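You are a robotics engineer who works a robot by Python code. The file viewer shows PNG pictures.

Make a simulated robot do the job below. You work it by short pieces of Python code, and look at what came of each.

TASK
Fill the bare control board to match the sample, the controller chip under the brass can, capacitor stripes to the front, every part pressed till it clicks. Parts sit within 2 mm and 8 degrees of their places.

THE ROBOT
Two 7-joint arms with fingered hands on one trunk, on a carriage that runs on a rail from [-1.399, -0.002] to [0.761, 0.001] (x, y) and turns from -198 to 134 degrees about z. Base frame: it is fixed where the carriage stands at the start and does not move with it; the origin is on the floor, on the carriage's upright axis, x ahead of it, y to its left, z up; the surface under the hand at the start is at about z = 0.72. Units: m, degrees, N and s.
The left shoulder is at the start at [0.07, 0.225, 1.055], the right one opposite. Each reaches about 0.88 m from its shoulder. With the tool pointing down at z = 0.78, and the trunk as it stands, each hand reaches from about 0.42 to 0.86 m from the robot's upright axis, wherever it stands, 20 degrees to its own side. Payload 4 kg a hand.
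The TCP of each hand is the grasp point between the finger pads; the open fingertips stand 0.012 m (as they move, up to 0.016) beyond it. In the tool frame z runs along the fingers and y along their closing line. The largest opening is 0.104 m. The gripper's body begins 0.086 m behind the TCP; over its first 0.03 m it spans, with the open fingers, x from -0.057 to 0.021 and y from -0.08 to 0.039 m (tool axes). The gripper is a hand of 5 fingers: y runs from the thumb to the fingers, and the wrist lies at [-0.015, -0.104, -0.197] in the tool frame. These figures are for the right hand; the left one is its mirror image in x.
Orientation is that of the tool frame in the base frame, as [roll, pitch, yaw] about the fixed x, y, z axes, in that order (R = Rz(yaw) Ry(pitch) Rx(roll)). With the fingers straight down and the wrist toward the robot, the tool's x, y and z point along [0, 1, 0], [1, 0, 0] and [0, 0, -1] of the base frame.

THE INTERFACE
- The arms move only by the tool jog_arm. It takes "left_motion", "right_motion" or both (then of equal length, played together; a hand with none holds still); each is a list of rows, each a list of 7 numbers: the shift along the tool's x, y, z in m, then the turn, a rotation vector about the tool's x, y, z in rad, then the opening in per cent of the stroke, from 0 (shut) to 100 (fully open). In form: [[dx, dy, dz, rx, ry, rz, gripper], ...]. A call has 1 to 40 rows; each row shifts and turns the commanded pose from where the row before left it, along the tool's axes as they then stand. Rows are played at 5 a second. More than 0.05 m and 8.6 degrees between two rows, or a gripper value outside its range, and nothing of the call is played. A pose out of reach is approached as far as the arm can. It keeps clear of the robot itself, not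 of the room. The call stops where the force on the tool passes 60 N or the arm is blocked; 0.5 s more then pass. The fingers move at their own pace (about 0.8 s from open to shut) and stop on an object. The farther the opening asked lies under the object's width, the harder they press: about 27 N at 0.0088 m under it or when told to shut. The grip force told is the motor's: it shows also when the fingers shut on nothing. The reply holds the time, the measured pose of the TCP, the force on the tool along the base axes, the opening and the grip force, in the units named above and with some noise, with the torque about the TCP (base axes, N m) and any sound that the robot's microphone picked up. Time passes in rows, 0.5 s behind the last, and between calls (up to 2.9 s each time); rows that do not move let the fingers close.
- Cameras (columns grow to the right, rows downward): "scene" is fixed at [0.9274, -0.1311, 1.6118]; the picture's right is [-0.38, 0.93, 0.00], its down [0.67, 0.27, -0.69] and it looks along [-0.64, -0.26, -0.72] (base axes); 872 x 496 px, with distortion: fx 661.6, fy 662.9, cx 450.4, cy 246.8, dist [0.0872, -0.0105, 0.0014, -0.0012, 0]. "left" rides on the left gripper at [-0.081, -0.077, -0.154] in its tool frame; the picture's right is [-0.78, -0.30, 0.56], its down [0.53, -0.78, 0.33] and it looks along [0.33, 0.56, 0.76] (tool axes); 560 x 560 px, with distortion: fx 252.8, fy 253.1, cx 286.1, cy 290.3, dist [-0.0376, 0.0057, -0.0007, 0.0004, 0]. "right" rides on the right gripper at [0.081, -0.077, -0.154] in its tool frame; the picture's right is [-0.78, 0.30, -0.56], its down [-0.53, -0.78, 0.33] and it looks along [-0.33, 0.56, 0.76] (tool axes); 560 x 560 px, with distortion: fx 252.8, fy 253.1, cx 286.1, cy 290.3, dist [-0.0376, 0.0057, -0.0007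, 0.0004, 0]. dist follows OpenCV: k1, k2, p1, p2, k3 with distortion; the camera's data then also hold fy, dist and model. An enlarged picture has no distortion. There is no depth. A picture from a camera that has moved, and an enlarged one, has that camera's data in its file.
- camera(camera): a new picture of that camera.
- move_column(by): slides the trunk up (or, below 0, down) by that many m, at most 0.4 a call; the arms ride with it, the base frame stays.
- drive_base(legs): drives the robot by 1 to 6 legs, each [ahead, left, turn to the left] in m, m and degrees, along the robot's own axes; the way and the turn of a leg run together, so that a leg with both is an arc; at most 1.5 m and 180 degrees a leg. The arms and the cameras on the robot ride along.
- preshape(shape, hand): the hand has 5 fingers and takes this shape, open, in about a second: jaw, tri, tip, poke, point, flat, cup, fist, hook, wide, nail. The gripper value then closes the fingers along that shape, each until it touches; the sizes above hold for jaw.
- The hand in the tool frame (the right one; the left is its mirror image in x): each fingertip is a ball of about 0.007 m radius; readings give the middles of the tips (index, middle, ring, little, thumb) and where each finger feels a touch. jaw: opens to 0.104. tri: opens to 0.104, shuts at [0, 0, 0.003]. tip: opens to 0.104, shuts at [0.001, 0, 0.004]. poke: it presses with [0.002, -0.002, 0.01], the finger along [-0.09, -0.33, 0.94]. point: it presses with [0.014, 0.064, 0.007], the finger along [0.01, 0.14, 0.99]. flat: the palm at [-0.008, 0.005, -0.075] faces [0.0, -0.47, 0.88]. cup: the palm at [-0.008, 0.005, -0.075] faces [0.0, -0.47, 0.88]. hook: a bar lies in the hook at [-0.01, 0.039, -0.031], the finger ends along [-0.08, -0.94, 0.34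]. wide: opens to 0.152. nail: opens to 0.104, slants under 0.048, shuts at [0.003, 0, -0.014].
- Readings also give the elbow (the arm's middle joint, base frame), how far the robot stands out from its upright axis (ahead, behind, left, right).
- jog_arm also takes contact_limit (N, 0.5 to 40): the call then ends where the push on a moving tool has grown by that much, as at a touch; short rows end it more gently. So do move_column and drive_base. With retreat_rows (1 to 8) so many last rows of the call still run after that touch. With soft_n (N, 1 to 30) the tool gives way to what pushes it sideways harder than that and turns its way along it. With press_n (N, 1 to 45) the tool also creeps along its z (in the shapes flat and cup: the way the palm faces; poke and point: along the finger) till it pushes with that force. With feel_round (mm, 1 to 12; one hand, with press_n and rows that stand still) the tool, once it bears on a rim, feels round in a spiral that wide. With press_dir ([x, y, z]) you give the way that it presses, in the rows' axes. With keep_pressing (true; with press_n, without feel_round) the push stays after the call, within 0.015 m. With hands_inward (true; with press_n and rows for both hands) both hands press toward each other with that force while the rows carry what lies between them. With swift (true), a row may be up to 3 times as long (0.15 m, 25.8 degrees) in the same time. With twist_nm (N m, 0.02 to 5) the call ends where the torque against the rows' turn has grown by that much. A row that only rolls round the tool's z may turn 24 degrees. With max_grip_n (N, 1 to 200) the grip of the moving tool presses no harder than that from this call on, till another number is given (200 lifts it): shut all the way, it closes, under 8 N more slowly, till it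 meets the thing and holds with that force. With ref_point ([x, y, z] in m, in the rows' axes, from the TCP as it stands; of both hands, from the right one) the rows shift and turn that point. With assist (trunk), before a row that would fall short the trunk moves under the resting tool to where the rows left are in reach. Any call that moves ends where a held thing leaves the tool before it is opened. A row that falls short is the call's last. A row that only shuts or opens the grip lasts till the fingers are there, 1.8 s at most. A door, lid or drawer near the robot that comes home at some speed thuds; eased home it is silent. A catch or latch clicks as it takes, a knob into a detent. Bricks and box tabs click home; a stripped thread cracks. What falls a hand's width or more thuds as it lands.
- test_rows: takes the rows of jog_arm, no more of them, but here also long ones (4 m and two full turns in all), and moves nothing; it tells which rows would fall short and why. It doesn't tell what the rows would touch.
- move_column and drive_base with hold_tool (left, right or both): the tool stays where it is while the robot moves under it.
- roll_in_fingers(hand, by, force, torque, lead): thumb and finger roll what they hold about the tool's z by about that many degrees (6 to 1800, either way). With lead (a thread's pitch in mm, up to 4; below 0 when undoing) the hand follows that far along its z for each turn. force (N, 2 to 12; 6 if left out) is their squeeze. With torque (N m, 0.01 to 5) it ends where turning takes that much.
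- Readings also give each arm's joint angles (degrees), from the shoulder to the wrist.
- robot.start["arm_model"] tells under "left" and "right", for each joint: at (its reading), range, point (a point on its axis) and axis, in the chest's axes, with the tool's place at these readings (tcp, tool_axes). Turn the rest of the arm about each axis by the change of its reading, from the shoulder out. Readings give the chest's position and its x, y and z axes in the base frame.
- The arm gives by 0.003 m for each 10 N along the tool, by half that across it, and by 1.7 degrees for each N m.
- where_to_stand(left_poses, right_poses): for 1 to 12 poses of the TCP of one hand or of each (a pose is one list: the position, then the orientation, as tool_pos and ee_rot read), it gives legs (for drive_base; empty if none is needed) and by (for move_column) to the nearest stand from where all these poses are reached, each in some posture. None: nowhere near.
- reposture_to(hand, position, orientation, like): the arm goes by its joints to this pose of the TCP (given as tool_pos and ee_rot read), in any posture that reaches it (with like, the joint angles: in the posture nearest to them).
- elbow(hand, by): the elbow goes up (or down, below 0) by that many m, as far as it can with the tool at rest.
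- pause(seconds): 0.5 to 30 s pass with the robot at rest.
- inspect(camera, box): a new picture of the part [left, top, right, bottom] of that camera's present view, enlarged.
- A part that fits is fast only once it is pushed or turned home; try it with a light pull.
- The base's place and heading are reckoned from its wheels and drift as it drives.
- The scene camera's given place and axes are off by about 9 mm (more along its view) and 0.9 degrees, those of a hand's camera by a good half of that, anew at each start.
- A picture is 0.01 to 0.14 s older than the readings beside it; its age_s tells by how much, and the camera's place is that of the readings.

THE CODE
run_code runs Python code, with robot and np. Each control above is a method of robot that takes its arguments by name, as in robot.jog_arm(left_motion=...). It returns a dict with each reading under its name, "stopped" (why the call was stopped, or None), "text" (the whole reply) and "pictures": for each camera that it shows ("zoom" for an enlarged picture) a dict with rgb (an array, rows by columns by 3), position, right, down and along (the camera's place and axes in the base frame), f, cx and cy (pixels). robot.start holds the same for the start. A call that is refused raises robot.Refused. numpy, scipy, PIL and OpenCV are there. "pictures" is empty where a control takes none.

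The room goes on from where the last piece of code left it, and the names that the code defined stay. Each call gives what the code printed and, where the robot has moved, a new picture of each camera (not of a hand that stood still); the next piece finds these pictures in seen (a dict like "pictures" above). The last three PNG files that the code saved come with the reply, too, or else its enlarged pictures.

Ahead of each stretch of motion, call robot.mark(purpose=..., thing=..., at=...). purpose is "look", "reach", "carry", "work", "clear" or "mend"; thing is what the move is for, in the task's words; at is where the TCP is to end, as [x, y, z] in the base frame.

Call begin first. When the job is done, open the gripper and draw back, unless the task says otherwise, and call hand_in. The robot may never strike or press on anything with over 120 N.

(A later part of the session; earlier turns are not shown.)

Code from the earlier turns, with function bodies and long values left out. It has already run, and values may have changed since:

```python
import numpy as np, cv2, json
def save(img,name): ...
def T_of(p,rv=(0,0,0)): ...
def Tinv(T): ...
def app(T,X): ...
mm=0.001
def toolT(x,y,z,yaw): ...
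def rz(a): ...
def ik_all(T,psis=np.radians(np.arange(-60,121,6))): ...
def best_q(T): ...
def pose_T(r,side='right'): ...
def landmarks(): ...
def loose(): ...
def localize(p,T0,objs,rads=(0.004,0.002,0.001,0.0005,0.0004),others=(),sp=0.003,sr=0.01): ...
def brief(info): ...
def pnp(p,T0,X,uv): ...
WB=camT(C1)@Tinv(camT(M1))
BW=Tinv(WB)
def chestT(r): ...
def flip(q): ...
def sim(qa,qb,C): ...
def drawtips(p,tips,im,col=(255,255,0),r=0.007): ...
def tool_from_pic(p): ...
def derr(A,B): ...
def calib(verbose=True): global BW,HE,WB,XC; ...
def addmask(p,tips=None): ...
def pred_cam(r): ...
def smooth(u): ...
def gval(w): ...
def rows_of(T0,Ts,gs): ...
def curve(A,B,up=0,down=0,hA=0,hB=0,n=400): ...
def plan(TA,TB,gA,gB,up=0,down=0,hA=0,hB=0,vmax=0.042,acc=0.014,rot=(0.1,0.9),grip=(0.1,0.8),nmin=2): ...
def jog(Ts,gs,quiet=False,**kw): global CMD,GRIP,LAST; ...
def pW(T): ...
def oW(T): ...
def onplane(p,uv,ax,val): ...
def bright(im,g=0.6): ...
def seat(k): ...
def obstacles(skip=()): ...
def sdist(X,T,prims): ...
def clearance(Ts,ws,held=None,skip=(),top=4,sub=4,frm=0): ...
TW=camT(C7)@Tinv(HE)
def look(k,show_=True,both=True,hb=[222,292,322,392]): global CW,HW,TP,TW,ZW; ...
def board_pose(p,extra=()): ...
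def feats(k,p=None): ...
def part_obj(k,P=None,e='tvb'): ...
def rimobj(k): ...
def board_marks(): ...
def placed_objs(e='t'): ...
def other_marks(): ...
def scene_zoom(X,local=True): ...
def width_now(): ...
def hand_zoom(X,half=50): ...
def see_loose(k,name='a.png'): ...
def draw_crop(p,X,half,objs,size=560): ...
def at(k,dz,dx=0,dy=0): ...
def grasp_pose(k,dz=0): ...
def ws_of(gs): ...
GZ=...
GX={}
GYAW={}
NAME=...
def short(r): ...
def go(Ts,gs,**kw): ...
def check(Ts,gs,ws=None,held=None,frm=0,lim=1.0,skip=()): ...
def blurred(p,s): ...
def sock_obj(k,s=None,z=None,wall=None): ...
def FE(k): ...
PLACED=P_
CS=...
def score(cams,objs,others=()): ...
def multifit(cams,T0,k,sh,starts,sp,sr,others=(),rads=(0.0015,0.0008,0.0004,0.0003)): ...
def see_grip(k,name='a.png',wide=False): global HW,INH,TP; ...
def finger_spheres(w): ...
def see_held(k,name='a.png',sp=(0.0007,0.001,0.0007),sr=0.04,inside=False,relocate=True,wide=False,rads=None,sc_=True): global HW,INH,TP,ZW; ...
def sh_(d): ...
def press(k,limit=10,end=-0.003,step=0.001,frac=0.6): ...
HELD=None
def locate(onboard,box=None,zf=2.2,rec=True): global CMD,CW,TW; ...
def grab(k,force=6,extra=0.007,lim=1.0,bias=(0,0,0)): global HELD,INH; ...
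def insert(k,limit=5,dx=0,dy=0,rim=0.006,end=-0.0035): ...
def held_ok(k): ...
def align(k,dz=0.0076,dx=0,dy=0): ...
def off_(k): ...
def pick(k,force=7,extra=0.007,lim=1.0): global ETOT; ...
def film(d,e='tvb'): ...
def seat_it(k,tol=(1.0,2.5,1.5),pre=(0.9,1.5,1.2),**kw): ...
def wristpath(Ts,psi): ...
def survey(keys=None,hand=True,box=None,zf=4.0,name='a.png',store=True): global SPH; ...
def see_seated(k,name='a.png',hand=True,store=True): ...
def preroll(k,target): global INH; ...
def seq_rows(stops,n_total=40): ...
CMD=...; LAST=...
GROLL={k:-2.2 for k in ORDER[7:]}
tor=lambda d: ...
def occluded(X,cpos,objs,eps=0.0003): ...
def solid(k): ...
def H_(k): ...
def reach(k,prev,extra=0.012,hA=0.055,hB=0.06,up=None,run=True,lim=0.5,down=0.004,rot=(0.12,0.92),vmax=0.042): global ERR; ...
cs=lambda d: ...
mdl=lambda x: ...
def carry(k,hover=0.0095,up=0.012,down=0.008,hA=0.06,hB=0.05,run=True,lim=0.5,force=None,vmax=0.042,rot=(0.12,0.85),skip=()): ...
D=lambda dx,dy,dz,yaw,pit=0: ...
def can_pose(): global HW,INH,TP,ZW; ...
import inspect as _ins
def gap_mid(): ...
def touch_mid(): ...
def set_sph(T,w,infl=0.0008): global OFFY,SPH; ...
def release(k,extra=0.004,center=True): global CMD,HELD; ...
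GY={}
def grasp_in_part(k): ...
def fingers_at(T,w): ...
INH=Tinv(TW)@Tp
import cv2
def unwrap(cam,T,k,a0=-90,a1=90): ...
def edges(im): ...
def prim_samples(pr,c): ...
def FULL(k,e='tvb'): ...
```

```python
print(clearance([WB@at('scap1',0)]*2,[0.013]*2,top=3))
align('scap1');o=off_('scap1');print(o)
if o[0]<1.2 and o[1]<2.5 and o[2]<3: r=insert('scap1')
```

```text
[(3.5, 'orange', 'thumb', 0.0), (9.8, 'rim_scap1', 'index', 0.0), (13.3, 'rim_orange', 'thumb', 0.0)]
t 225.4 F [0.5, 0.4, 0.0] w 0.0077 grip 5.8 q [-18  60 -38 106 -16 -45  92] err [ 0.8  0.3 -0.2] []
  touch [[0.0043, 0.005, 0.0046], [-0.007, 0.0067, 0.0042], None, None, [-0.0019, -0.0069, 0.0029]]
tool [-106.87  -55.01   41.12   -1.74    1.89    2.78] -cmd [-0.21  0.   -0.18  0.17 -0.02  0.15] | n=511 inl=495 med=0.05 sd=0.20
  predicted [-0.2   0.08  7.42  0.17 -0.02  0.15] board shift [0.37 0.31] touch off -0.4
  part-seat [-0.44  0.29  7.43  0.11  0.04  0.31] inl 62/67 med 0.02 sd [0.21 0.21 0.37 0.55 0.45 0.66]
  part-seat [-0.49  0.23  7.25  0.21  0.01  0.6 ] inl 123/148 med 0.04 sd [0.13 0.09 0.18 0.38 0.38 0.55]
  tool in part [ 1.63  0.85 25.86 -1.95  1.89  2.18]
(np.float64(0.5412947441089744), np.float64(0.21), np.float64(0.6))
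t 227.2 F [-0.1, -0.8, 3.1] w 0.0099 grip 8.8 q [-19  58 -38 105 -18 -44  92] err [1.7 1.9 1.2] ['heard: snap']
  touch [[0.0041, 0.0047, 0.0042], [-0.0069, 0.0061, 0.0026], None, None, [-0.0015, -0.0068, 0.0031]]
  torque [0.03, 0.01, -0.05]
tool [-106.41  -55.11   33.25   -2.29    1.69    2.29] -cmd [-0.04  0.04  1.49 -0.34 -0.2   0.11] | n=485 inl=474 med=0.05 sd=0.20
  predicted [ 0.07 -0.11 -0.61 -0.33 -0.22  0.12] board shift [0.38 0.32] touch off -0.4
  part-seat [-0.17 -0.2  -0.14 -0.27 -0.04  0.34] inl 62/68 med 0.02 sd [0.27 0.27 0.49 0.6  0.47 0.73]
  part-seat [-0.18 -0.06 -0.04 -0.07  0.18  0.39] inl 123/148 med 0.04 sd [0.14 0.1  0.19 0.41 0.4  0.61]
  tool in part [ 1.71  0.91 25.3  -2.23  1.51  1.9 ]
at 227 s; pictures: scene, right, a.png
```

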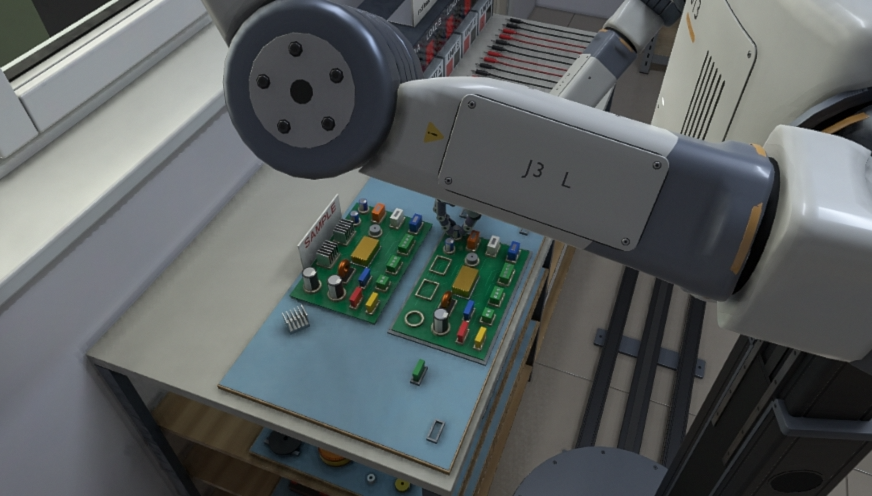

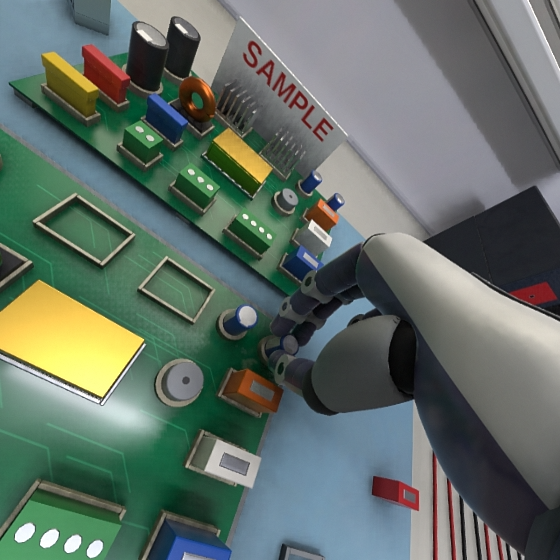

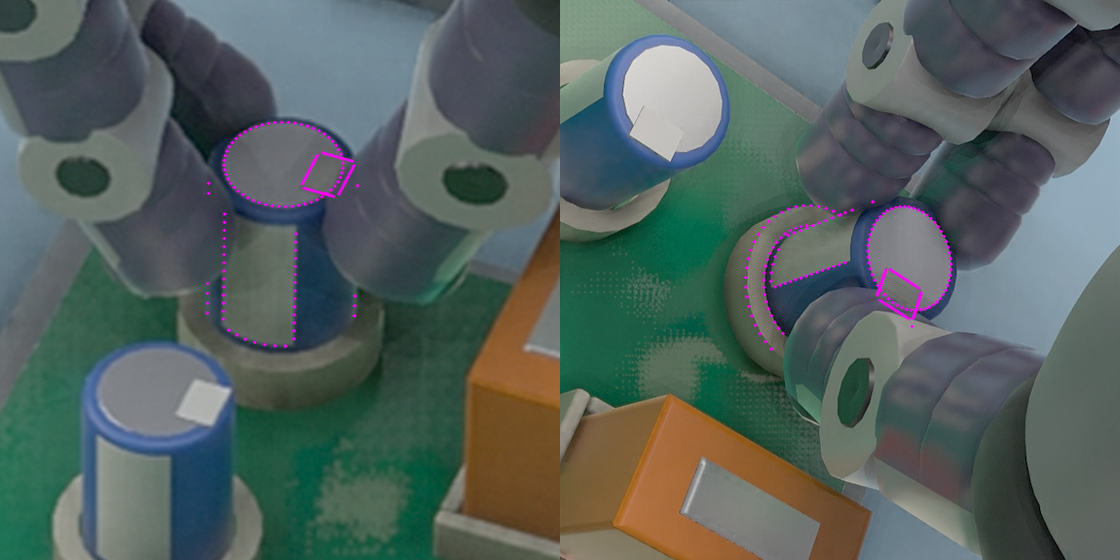

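```python
def release2(k,w,sh_tool=(0,0)):
    global HELD,CMD
    robot.mark(purpose='clear',thing=NAME[k],at=[float(v) for v in CMD[:3,3]])
    fz=max(LAST['right_ft_force'][2],0);dz=fz*0.0003 if fz>1.5 else 0
    sh=CMD[:3,0]*sh_tool[0]+CMD[:3,1]*sh_tool[1];c0=CMD.copy()
    T=T_of(sh+[0,0,dz])@CMD
    r=go([T,T],[gval(w)]*2);CMD=T_of(sh)@c0;PLACED.append(k);HELD=None
release2('scap1',0.017,(-0.0012,0))
print(robot.start['arm_model']['right']['range'])
print(clearance([WB@grasp_pose('hs1')]*2,[0.031]*2,skip=('hs1',),top=4))
print(clearance([WB@grasp_pose('hs1',0.02)]*2,[0.036]*2,skip=('hs1',),top=4))
print(list(obstacles().keys()))
reach('hs1','scap1',hA=0.075,hB=0.085,run=False)
```

```text
t 228.1 F [0.4, 0.1, -0.6] w 0.0158 grip 0.0 q [-19  58 -38 105 -18 -44  92] err [ 2.2  0.5 -0.3] []
[[-66.0, 170.0], [-23.0, 147.0], [-147.0, 147.0], [2.0, 144.0], [-164.0, 164.0], [-115.0, 115.0], [-172.0, 172.0]]
[(11.8, 'units', 'little', 0.0), (16.6, 'table', 'thumb', 0.0), (25.6, 'mat', 'thumb', 0.0), (34.9, 'cap2', 'thumb', 0.0)]
[(11.8, 'units', 'little', 0.0), (35.7, 'mat', 'thumb', 0.0), (36.5, 'table', 'thumb', 0.0), (37.1, 'cap2', 'thumb', 0.0)]
['scap1', 'bluerelay', 'buzzer', 'redrelay', 'bluefilm', 't2', 'can', 'toroid', 'cap2', 'hs1', 'yellow', 'cap1', 'orange', 'greenfilm', 'white', 'chip', 'redfilm', 't4', 'scap2', 'hs2', 't3', 'S_bluerelay', 'rim_bluerelay', 'S_white', 'rim_white', 'S_orange', 'rim_orange', 'S_t4', 'rim_t4', 'S_t3', 'rim_t3', 'S_t2', 'rim_t2', 'S_yellow', 'rim_yellow', 'S_redfilm', 'rim_redfilm', 'S_bluefilm', 'rim_bluefilm', 'S_chip', 'rim_chip', 'S_toroid', 'rim_toroid', 'S_hs1', 'rim_hs1', 'S_hs2', 'rim_hs2', 'S_buzzer', 'rim_buzzer', 'S_cap1', 'rim_cap1', 'S_cap2', 'rim_cap2', 'S_scap1', 'rim_scap1', 'S_scap2', 'rim_scap2', 'S_can', 'rim_can',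 'sign', 'mat', 'table', 'board', 'sboard', 'units']
rows 14 clear [(1.9, 'orange', 'thumb', 0.0), (10.0, 'rim_scap1', 'thumb', 0.0), (10.5, 'hs1', 'thumb', 14.0), (11.8, 'units', 'little', 13.0)] 
  after lift [(10.5, 'hs1', 'thumb', 12.0), (11.8, 'units', 'little', 11.0)]
NOT RUN
at 228 s; pictures: scene, right
```

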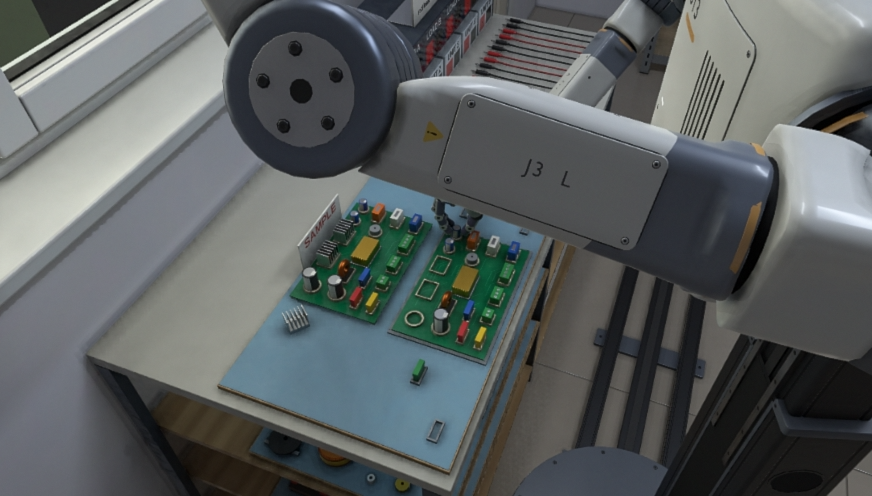

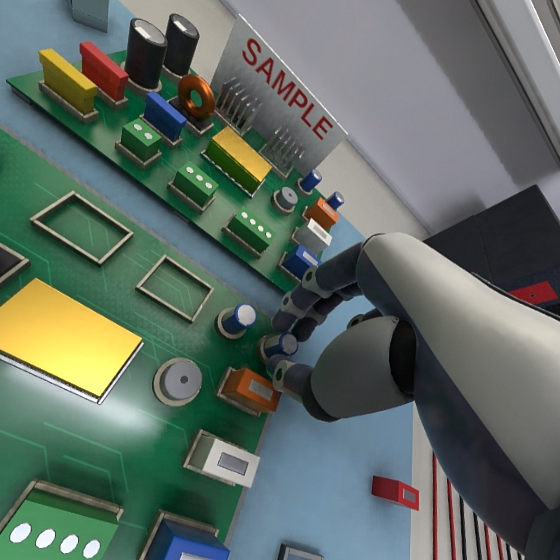

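```python
O=obstacles();print(pW(O['units'][0]),O['units'][1]);print(O['sign'][0][:3,3],O['sign'][1])
S,nm=finger_spheres(0.036);print(set(nm));
for s,n in zip(S,nm):
    if n not in('index','middle','thumb'): print(n,np.round(s*1000))
Tg=WB@grasp_pose('hs1')
cs_=np.array([(x,y,z) for x in(-0.058,0.024) for y in(-0.068,0.045) for z in(-0.129,-0.05)]);print(np.round(app(Tg,cs_)*1000))
print('wrist',np.round(app(Tg,[-0.015,-0.104,-0.197])*1000))
save(draw_crop(CS,np.array([-0.32,-0.33,0.03]),0.13,[O['units'],(part_obj('hs1')[0],FULL('hs1'))]),'a.png')
```

```text
[-570. -370.    0.  180.    0.    0.] [{'k': 'box', 'L': 0.44, 'W': 0.19, 'z0': -0.012, 'z1': 0.17}]
[ 0.    -0.273  0.   ] [{'k': 'box', 'L': 0.142, 'W': 0.004, 'z0': 0, 'z1': 0.077}]
{'index', 'little', 'palm', 'middle', 'ring', 'camera', 'wrist', 'thumb'}
ring [-25.  -8. -57.   7.]
ring [-25.  -6. -54.   7.]
ring [-26.  -4. -51.   7.]
ring [-26.  -2. -48.   7.]
ring [-27.   0. -45.   7.]
ring [-27.   2. -42.   8.]
ring [-27.   7. -43.   8.]
ring [-27.  11. -43.   8.]
ring [-28.  16. -44.   8.]
ring [-28.  20. -44.   8.]
little [-36.  -8. -62.   7.]
little [-37.  -6. -60.   7.]
little [-38.  -4. -57.   7.]
little [-40.  -2. -55.   7.]
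little [-41.   0. -52.   7.]
little [-42.   2. -50.   8.]
little [-43.   6. -51.   8.]
little [-44.   9. -52.   8.]
little [-44.  13. -53.   8.]
little [-45.  16. -54.   8.]
camera [  81.  -72. -150.   35.]
wrist [ -15. -104. -197.   60.]
palm [ -15.  -10. -100.   42.]
[[-288. -238.  141.]
 [-290. -241.   62.]
 [-356. -329.  146.]
 [-357. -331.   67.]
 [-222. -287.  141.]
 [-224. -290.   62.]
 [-290. -378.  146.]
 [-292. -380.   67.]]
wrist [-231. -233.  208.]
at 228 s; pictures: a.png
```

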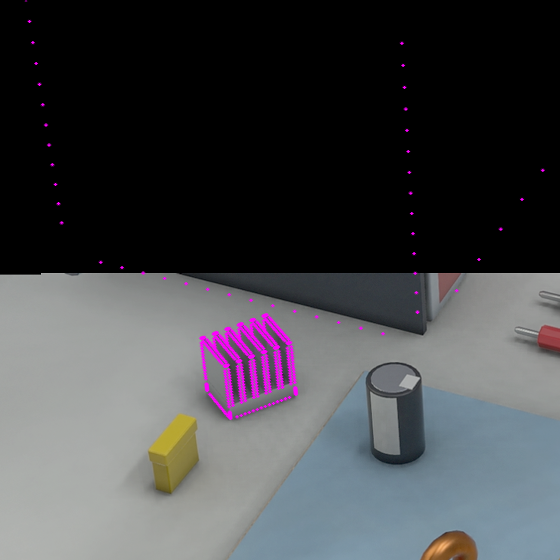

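```python
GPITCH={'hs1':6.0}
def grasp_in_part(k):
    return T_of((GX.get(k,0)*mm,0,GZ[k]*mm),(0,0,np.radians(GYAW.get(k,0))))@T_of((0,GY.get(k,0)*mm,0),(np.radians(GROLL.get(k,0)),np.radians(GPITCH.get(k,0)),0))@toolT(0,0,0.0032,0)
def held_ok(k):
    t=LAST.get('right_touch');p=pW(Tinv(INH))-pW(grasp_in_part(k))
    return bool(t) and t[4] is not None and (t[0] is not None or t[1] is not None) and abs(p[3])<6 and abs(p[4])<6
GZ['hs1']=25
Tg=WB@grasp_pose('hs1');print(pW(Tg));kn=np.array([[-0.055,0.03,-0.08],[-0.057,0.039,-0.09],[-0.05,0.022,-0.05]]);print(np.round(app(Tg,kn)*1000))
print('seat',clearance([seat('hs1')@grasp_in_part('hs1')]*2,[0.029]*2,skip=('hs1',),top=3))
Ts,gs=plan(CMD,grasp_pose('hs1',0.02),0,0,up=0.0125,down=0.004,hA=0.075,hB=0.085,rot=(0.12,0.92))
print('min x of knuckle',min(app(WB@T,kn)[:,0].min() for T in Ts),[wristpath(Ts,p) for p in(20,40,60)])
reach('hs1','scap1',hA=0.075,hB=0.085,up=0.014)
```

```text
[-284.87 -331.59   15.95   -2.21    6.    -36.79]
[[-338. -325.  102.]
 [-344. -332.  113.]
 [-332. -321.   72.]]
seat [(11.6, 'can', 'thumb', 0.0), (12.7, 'rim_hs1', 'index', 0.0), (17.6, 'board', 'index', 0.0)]
min x of knuckle -0.3438746638833925 ['min|q6| 39  max step [ 9  2  4 14  4  6  5]', 'min|q6| 39  max step [ 9  2  6 14  6  6  4]', 'min|q6| 39  max step [10  4  7 14  7  5  4]']
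rows 14 clear [(1.9, 'orange', 'thumb', 0.0), (10.0, 'rim_scap1', 'thumb', 0.0), (10.1, 'hs1', 'index', 14.0), (12.2, 'rim_orange', 'thumb', 0.0)] 
  after lift [(10.1, 'hs1', 'index', 12.0), (16.8, 'units', 'little', 11.0)]
t 231.2 F [-0.2, -0.1, 0.1] w 0.0364 grip 0.1 q [ 31  40 -35  34  14 -39  65] err [ 0.4  0.8 -0.9] []
tool [-285.19 -331.2    34.61   -2.03    6.44  -36.84] -cmd [-0.32  0.39 -0.34  0.18  0.44 -0.05] | n=227 inl=221 med=0.04 sd=0.42
hs1 [-285.35 -331.37  -12.23  -36.9 ] moved [-0.14  0.12  0.   -0.23] inl 159/165
  seated scap1 [ 0.   -0.05  0.04 -0.01  0.12  0.71] inl 81/87 med 0.05 board [0.33 0.3 ]
at 231 s; pictures: scene, right, a.png, b.png
```

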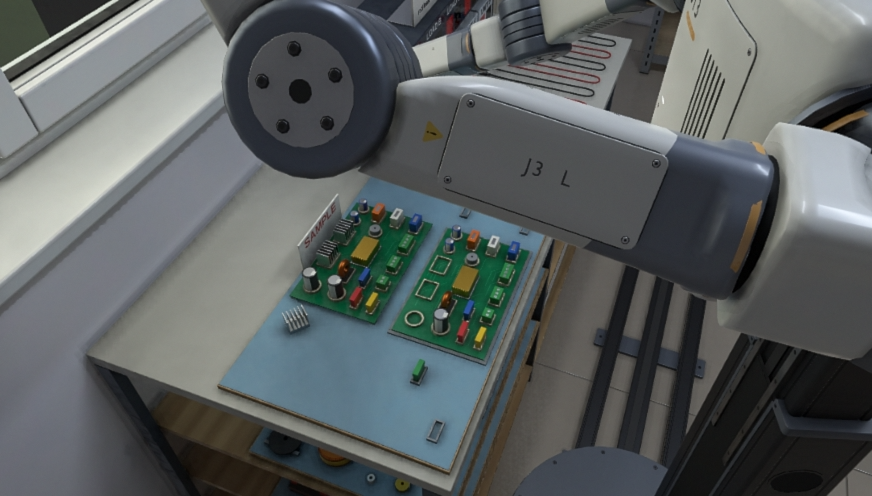

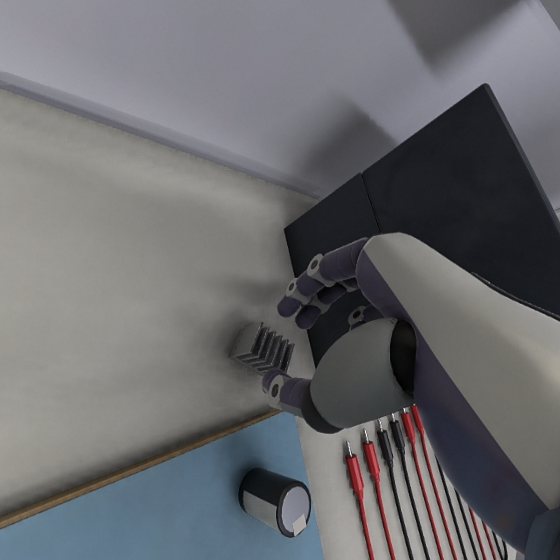

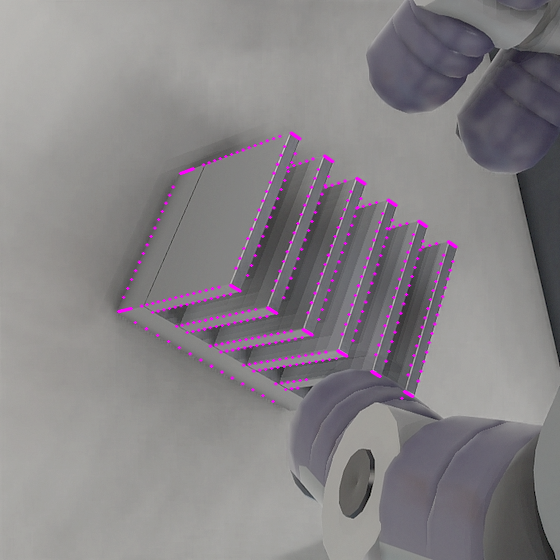

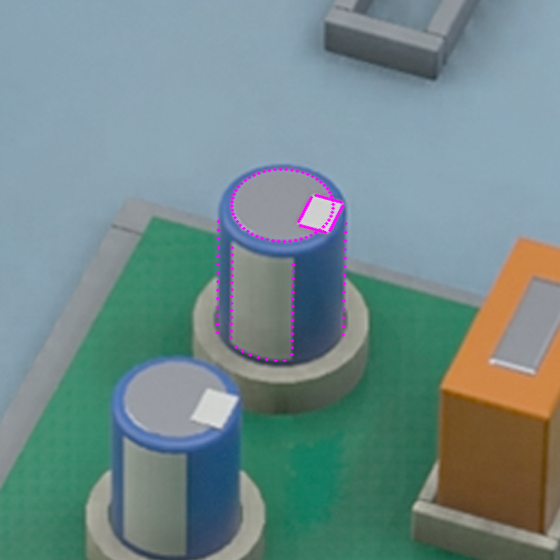

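```python
ok=pick('hs1',extra=0.006);print(ok,LAST['right_fingertips'],LAST['right_gripper_width'])
```

```text
rows 4 clear [(16.4, 'units', 'little', 4.0), (17.7, 'table', 'index', 4.0), (26.6, 'mat', 'thumb', 4.0), (37.3, 'cap2', 'thumb', 2.0)] 
t 233.7 F [-0.4, 0.4, 0.7] w 0.018 grip 7.2 q [ 34  36 -35  24  12 -33  64] err [ 1.1 -0.2 -2.1] []
  touch [[0.0082, 0.0106, 0.0035], [-0.0104, 0.0092, 0.0028], None, None, [0.0002, -0.0131, 0.0015]]
tool [-285.15 -330.83   15.21   -2.35    5.89  -36.98] -cmd [ 0.16  0.53 -1.04 -0.14 -0.11  0.03] | n=71 inl=71 med=0.04 sd=0.49
  part moved [-0.71  2.39  0.11 -0.73  0.28 -3.67] inl 124/142 med 0.03 tool in part [ 0.54 -2.15 27.31 -1.63  5.56  3.66]
True [[0.0084, 0.0155, 0.0039], [-0.0088, 0.0143, 0.004], [-0.0244, -0.0069, -0.0602], [-0.0356, -0.0088, -0.0648], [0.001, -0.0139, 0.001]] 0.018
at 234 s; pictures: scene, right, b.png
```

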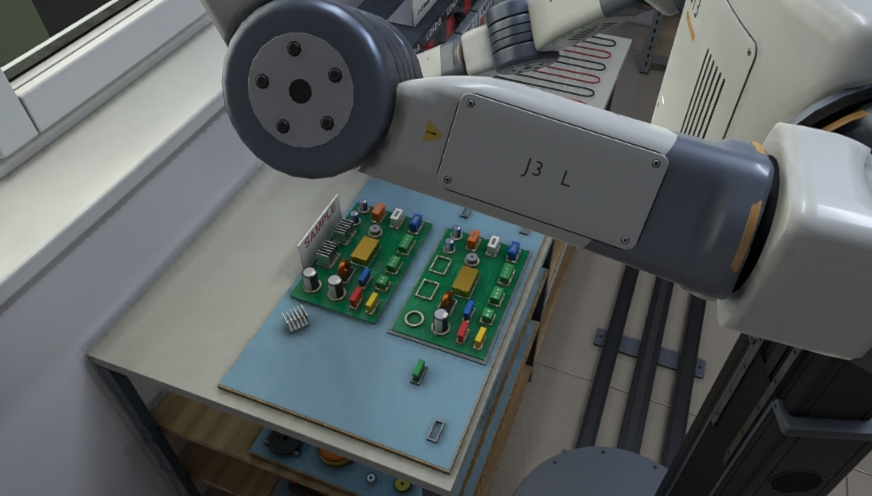

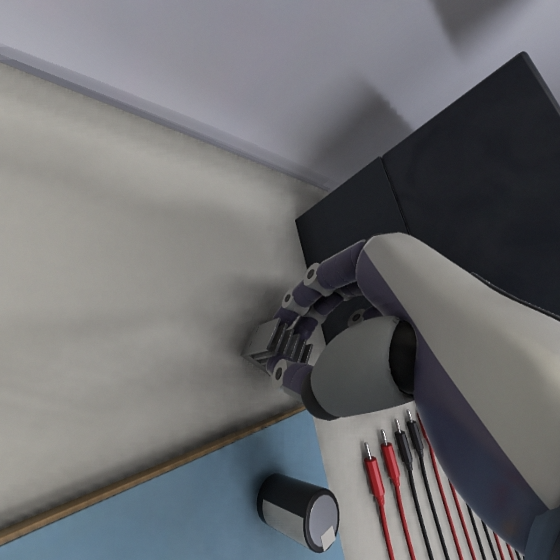

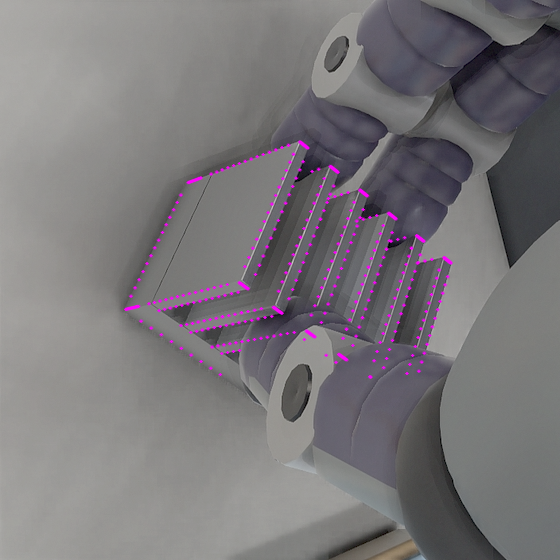

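```python
z=robot.inspect(camera='right',box=[235,310,329,404]);print(z['text'][:1200])
z=z['pictures']['zoom'];save(cv2.resize(bright(z['rgb']),None,fx=1.8,fy=1.8,interpolation=cv2.INTER_CUBIC),'a.png')
tips=np.array(LAST['right_fingertips'])[[0,1,4]];tch=np.array([LAST['right_touch'][i] for i in(0,1,4)])
print('tips in part',np.round(app(Tinv(INH),tips)*1000,1));print('touch in part',np.round(app(Tinv(INH),tch)*1000,1))
```

```text
5.89 times; it has an f, cx and cy of its own
tips in part [[  9.5 -17.2  23.1]
 [ -7.6 -17.1  24.6]
 [  0.5  11.7  25.8]]
touch in part [[  9.1 -12.3  23.3]
 [ -9.4 -12.1  25.8]
 [ -0.3  10.9  25.4]]
at 234 s; pictures: a.png
```

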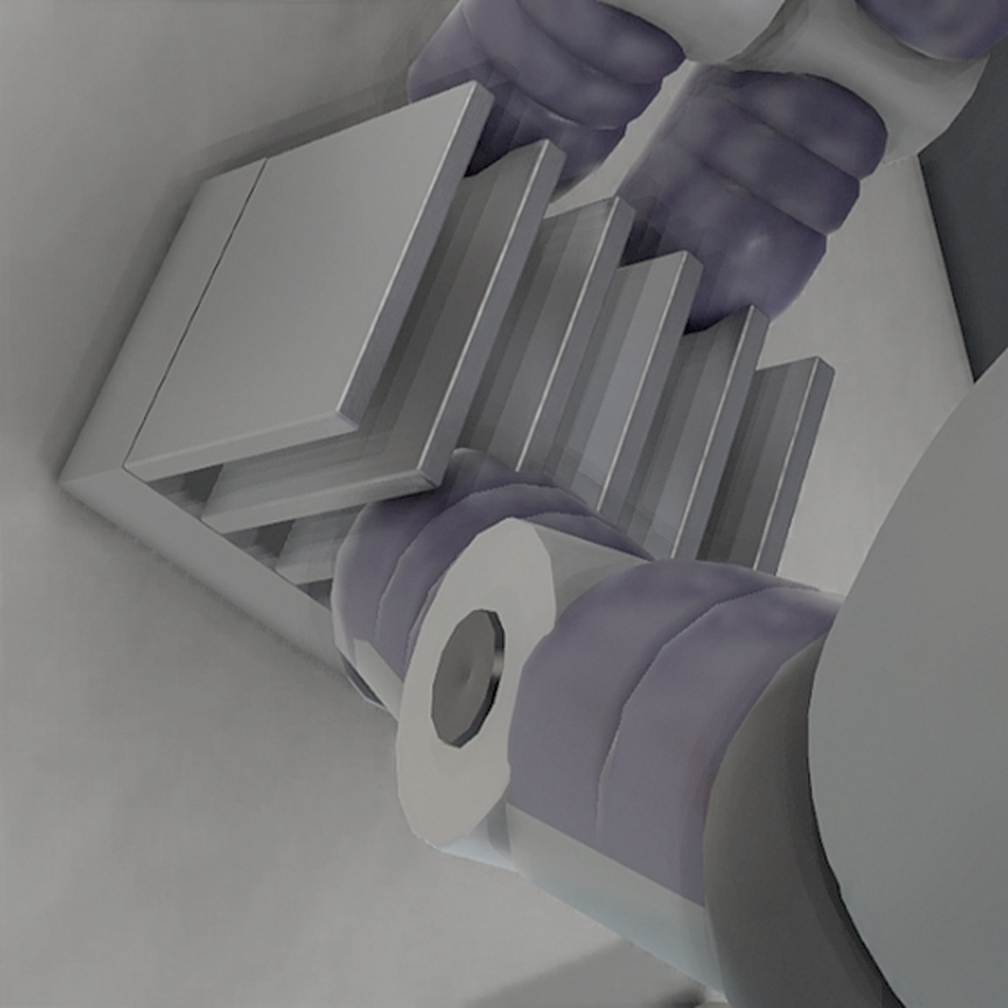

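```python
carry('hs1',hover=0.0105,hA=0.09,hB=0.075,up=0.03,down=0.014,rot=(0.15,0.85),run=False)
Ts,gs=plan(CMD,at('hs1',0.0115),0,0,up=0.03,down=0.014,hA=0.09,hB=0.075,rot=(0.15,0.85))
print('min x of knuckle',min(app(WB@T,kn)[:,0].min() for T in Ts))
print(clearance([WB@T for T in Ts[1:-3]],[0.024]*len(Ts),held=('hs1',INH),top=5))
```

```text
rows 16 clear [(3.2, 'rim_hs1', 'part', 16.0), (8.8, 'table', 'part', 1.0), (9.2, 'board', 'part', 16.0), (14.2, 'rim_scap2', 'part', 16.0)] 
NOT RUN
min x of knuckle -0.34416403587488004
[(16.6, 'units', 'little', 0.0), (25.8, 'scap2', 'part', 10.0), (29.8, 'cap2', 'part', 1.75), (30.9, 'table', 'part', 0.0), (32.1, 'mat', 'part', 0.0)]
at 234 s; pictures: scene
```

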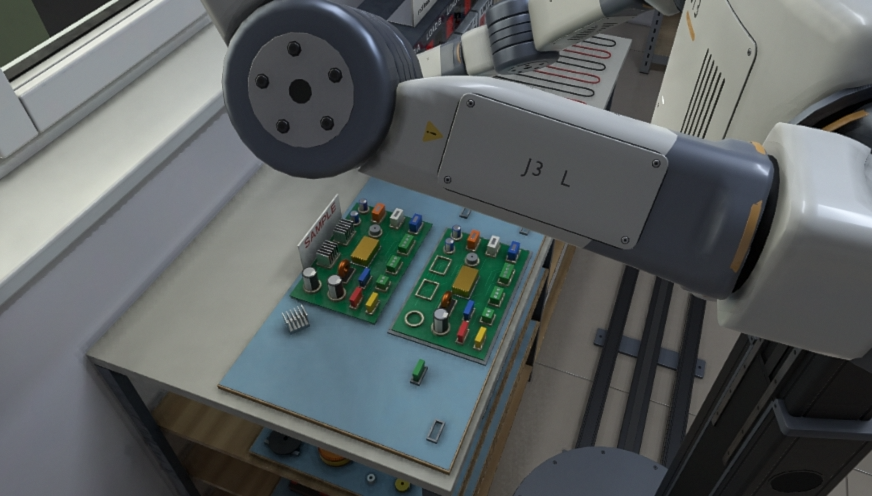

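```python
carry('hs1',hover=0.0105,hA=0.09,hB=0.075,up=0.03,down=0.014,rot=(0.15,0.85))
tips=np.array(LAST['right_fingertips'])[[0,1,4]];print('tips in part',np.round(app(Tinv(INH),tips)*1000,1))
```

```text
rows 16 clear [(3.2, 'rim_hs1', 'part', 16.0), (8.8, 'table', 'part', 1.0), (9.2, 'board', 'part', 16.0), (14.2, 'rim_scap2', 'part', 16.0)] 
t 237.1 F [0.0, 1.2, 0.6] w 0.0167 grip 6.7 q [ -8  50 -46 108 -15 -60  82] err [1.1 0.8 0.6] []
  touch [[0.0097, 0.0092, 0.0037], [-0.0085, 0.0085, 0.004], None, None, [-0.0004, -0.015, 0.0004]]
tool [-29.81 -58.08  44.79  -1.75   5.78   3.3 ] -cmd [-0.2  -0.75  0.32 -0.12  0.22 -0.36] | n=531 inl=509 med=0.06 sd=0.19
  predicted [-0.44  0.01  9.48 -0.13  0.21 -0.35] board shift [0.35 0.35] touch off -0.8
  part-seat [-0.19  1.67  9.5   2.23 -0.04  0.59] inl 118/144 med 0.03 sd [0.21 0.22 0.34 0.4  0.28 0.28]
  part-seat [-0.24  1.53  9.38  2.18 -0.18  0.6 ] inl 246/303 med 0.05 sd [0.14 0.1  0.19 0.25 0.23 0.22]
  tool in part [ 0.47 -2.57 27.52 -3.93  6.06  2.46]
tips in part [[ 10.1 -16.6  22.8]
 [ -7.2 -15.6  25.3]
 [ -0.5  13.   25. ]]
at 237 s; pictures: scene, right, a.png
```

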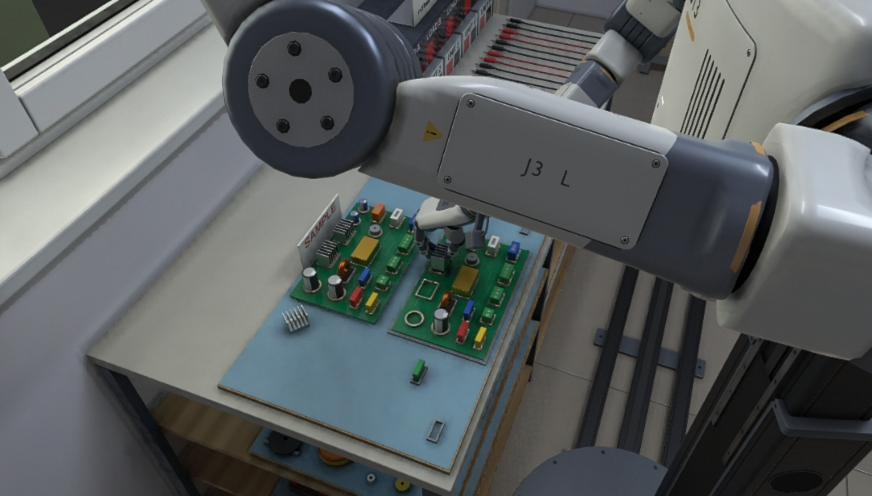

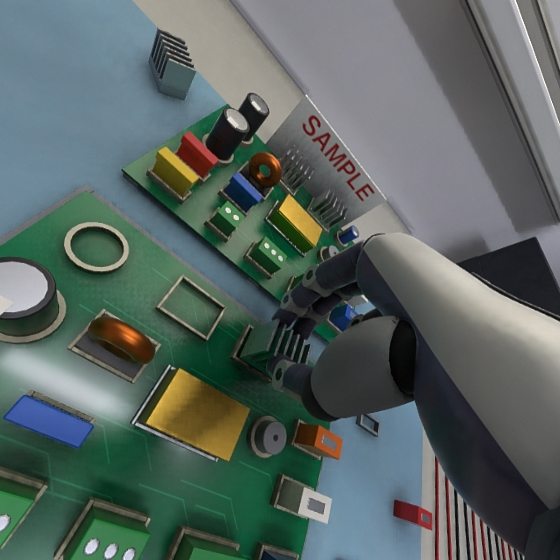

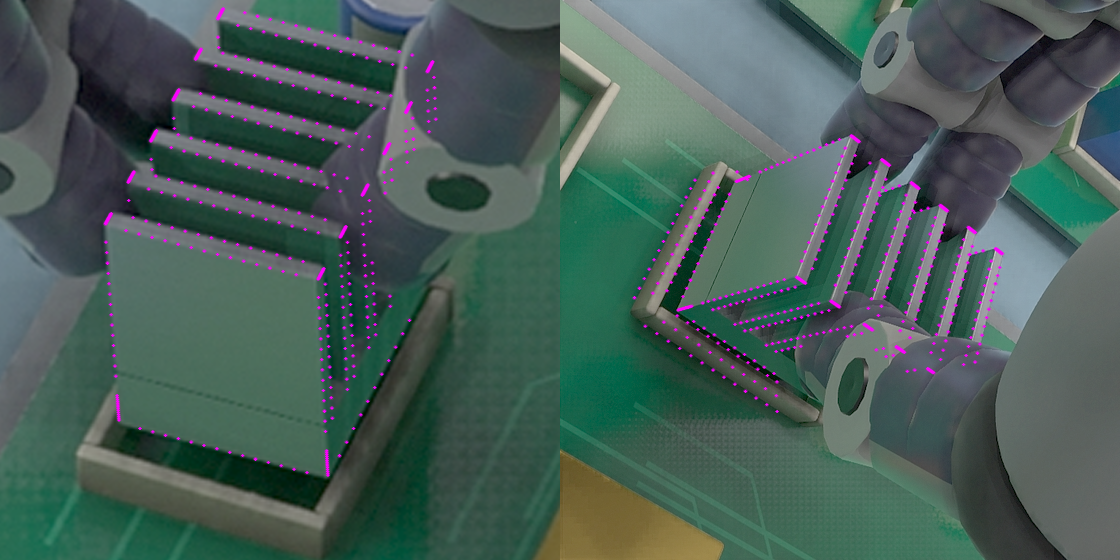

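```python
align('hs1');o=off_('hs1');print(o)
if o[0]<1.2 and o[1]<2.0 and o[2]<1.5: r=insert('hs1')
tips=np.array(LAST['right_fingertips'])[[0,1,4]];print('tips in part',np.round(app(Tinv(INH),tips)*1000,1))
```

```text
t 237.9 F [-1.0, -0.1, -0.9] w 0.0167 grip 7.1 q [ -9  49 -45 107 -19 -60  84] err [ 1.8  0.3 -1.1] []
  touch [[0.0087, 0.0085, 0.004], [-0.009, 0.0087, 0.0044], None, None, [0.0003, -0.015, 0.0003]]
tool [-28.93 -59.06  43.19  -3.88   5.78   2.59] -cmd [ 0.6  -0.49  0.07  0.05 -0.28  0.13] | n=503 inl=476 med=0.05 sd=0.19
  predicted [ 0.73 -0.47  7.67  0.06 -0.27  0.12] board shift [0.36 0.32] touch off -0.4
  part-seat [ 0.7  -0.33  7.72  0.2  -0.1   0.03] inl 108/144 med 0.03 sd [0.19 0.2  0.28 0.41 0.31 0.28]
  part-seat [ 0.72 -0.33  7.7   0.25 -0.21  0.04] inl 232/304 med 0.04 sd [0.14 0.1  0.18 0.24 0.24 0.21]
  tool in part [ 0.45 -2.6  27.5  -4.13  6.    2.52]
(np.float64(0.7920227269466451), np.float64(0.25), np.float64(0.04))
t 240.0 F [1.1, 0.2, 1.8] w 0.0167 grip 7.1 q [ -9  48 -45 106 -20 -59  84] err [1.  1.6 0.9] ['heard: snap', "stopped in row 6 (right hand): the force on the tool changed by as much as was asked; the commanded pose now lies on the row's line, as far along as the tool got"]
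  touch [[0.0088, 0.0091, 0.004], [-0.009, 0.0097, 0.0036], None, None, [-0.0002, -0.015, 0.0005]]
  torque [-0.03, 0.03, -0.01]
tool [-29.63 -58.73  35.07  -4.01   6.21   2.59] -cmd [-0.08 -0.13  1.37  0.12  0.21  0.07] | n=467 inl=455 med=0.05 sd=0.19
  predicted [-0.19 -0.08 -0.42  0.1   0.22  0.05] board shift [0.34 0.31] touch off -0.0
  part-seat [-0.42 -0.29 -0.18 -0.3   0.21  0.24] inl 104/128 med 0.03 sd [0.28 0.28 0.38 0.54 0.36 0.28]
  part-seat [-0.4  -0.27 -0.17 -0.24  0.15  0.32] inl 216/266 med 0.03 sd [0.15 0.11 0.19 0.38 0.28 0.23]
  tool in part [ 0.69 -2.58 27.23 -3.78  6.06  2.29]
tips in part [[ 10.3 -16.6  22.5]
 [ -7.1 -15.6  25. ]
 [ -0.2  13.   24.7]]
at 240 s; pictures: scene, right, a.png
```

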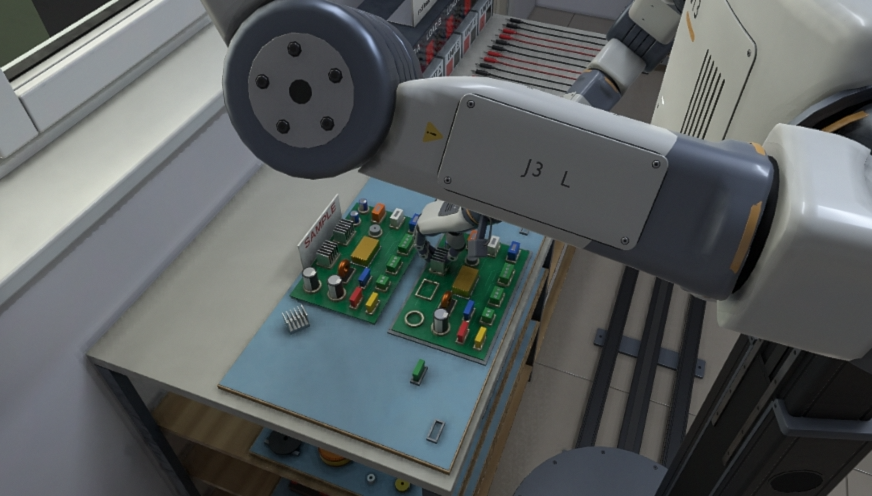

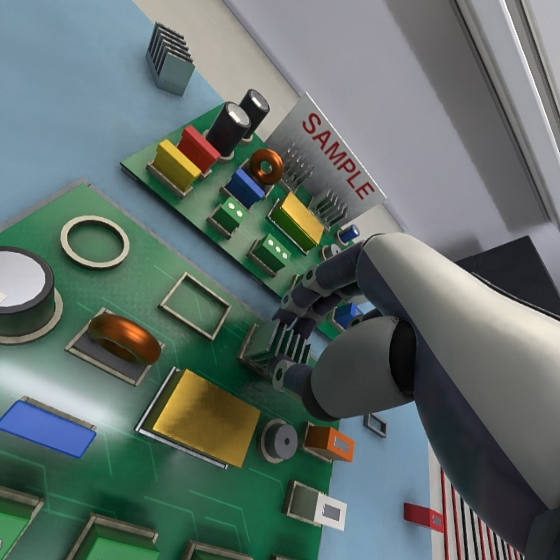

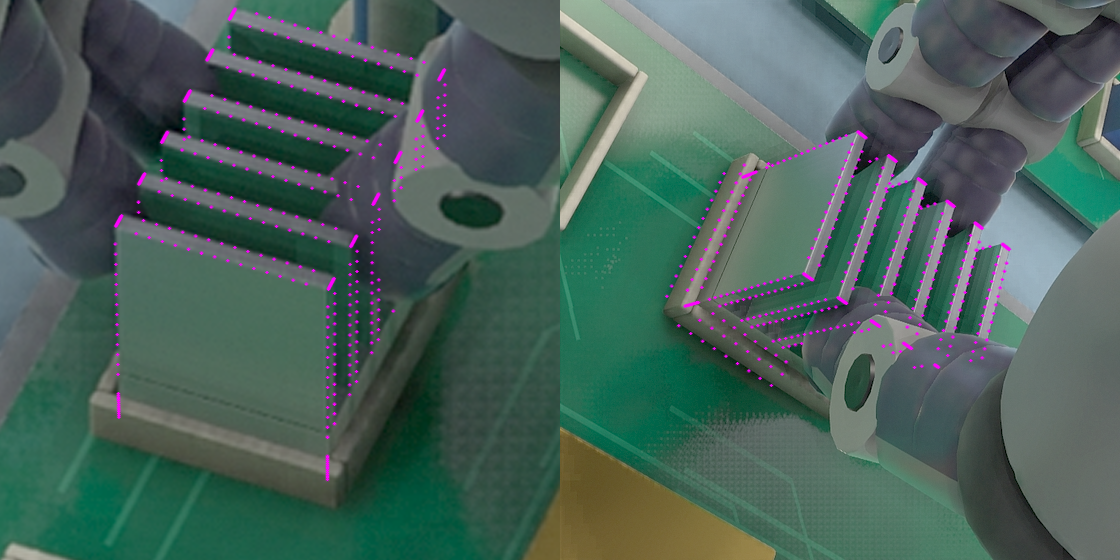

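```python
def release_hs(k,w,dz=-0.0015,shy=0.0):
    global HELD,CMD
    robot.mark(purpose='clear',thing=NAME[k],at=[float(v) for v in CMD[:3,3]])
    Ts=[T_of(BW[:3,:3]@np.array([0,shy*f,dz*f]))@CMD for f in(0.4,0.8,1,1)]
    r=go(Ts,[gval(w)]*4);PLACED.append(k);HELD=None
release_hs('hs1',0.033)
print(LAST['right_fingertips'])
locate(True);tips=np.array(LAST['right_fingertips'])[[0,1,4]];print('tips in part',np.round(app(Tinv(seat('hs1'))@TW,tips)*1000,1))
see_seated('hs1')
```

```text
t 242.0 F [1.5, -8.0, 3.4] w 0.0333 grip 0.0 q [ -8  48 -45 106 -20 -59  84] err [ 2.3 -4.4  1. ] []
  touch [None, None, None, None, [-0.001, -0.0188, -0.0016]]
[[0.0095, 0.0238, 0.0037], [-0.0086, 0.0238, 0.0045], [-0.0256, -0.0074, -0.0547], [-0.0356, -0.0075, -0.0622], [0.0001, -0.0217, 0.0033]]
tool [-29.31 -63.58  35.67  -4.29   6.26   2.51] -cmd [ 0.32 -4.85  2.1  -0.28  0.05 -0.08] | n=527 inl=506 med=0.04 sd=0.21
tips in part [[ 11.  -31.2  24.7]
 [ -7.1 -32.   25.9]
 [ -0.7  13.8  22.8]]
  seated hs1 [ 0.03 -0.14  0.33  0.33  0.13  0.25] inl 114/133 med 0.04 board [0.37 0.5 ]
at 242 s; pictures: scene, right, a.png
```

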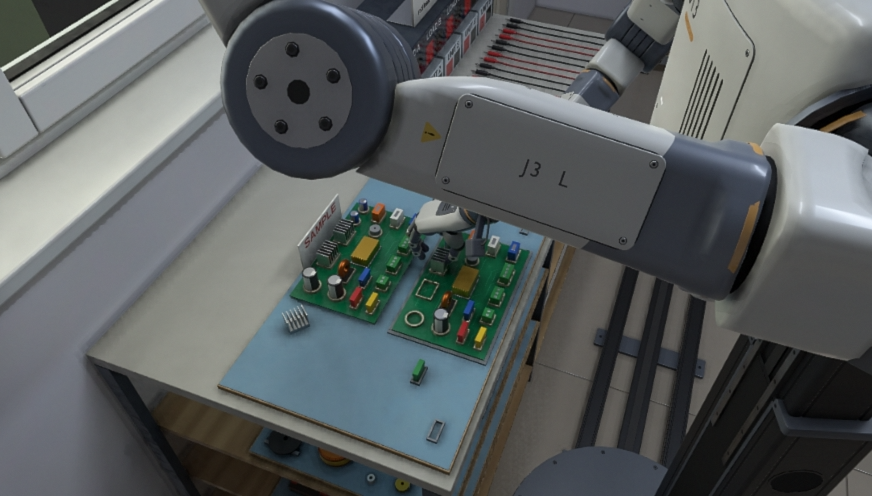

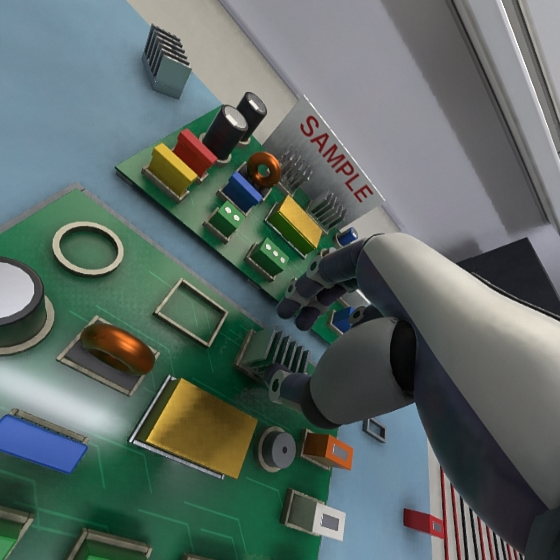

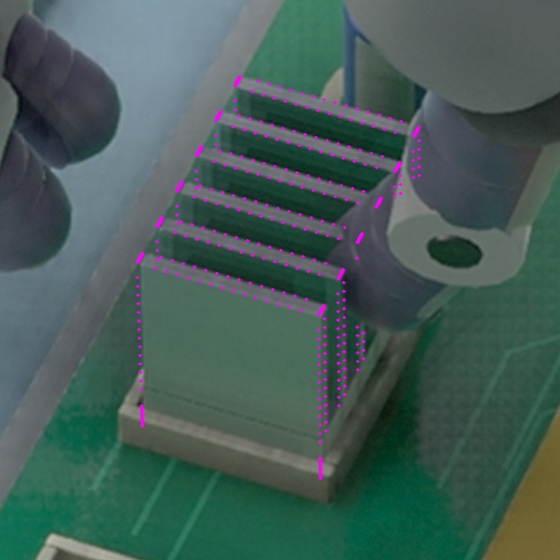

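```python
robot.mark(purpose='mend',thing='thumb freed from the heat sink fins',at=[float(v) for v in CMD[:3,3]])
r=robot.pause(seconds=0.6);LAST=r
print({k:r.get(k) for k in('t','right_ft_force','right_ft_torque','right_touch','right_fingertips','right_gripper_width','heard')})
locate(True);tips=np.array(LAST['right_fingertips'])[[0,1,4]];print('tips in part',np.round(app(Tinv(seat('hs1'))@TW,tips)*1000,1))
see_seated('hs1')
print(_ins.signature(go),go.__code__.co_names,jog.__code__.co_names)
```

```text
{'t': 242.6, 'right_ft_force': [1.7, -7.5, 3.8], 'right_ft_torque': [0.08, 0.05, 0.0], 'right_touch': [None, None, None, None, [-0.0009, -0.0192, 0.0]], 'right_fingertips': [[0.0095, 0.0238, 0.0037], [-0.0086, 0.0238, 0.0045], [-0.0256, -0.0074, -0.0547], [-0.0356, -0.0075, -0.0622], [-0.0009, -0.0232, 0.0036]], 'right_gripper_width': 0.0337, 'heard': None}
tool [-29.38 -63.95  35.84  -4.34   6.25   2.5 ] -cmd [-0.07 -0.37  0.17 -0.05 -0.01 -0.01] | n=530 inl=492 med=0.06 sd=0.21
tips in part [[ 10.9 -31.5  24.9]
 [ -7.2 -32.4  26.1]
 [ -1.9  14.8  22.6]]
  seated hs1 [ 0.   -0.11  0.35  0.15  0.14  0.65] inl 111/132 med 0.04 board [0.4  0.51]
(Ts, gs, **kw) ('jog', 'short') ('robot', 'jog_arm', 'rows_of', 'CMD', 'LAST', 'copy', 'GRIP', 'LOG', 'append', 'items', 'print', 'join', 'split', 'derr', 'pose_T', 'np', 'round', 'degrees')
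at 243 s; pictures: scene, a.png
```

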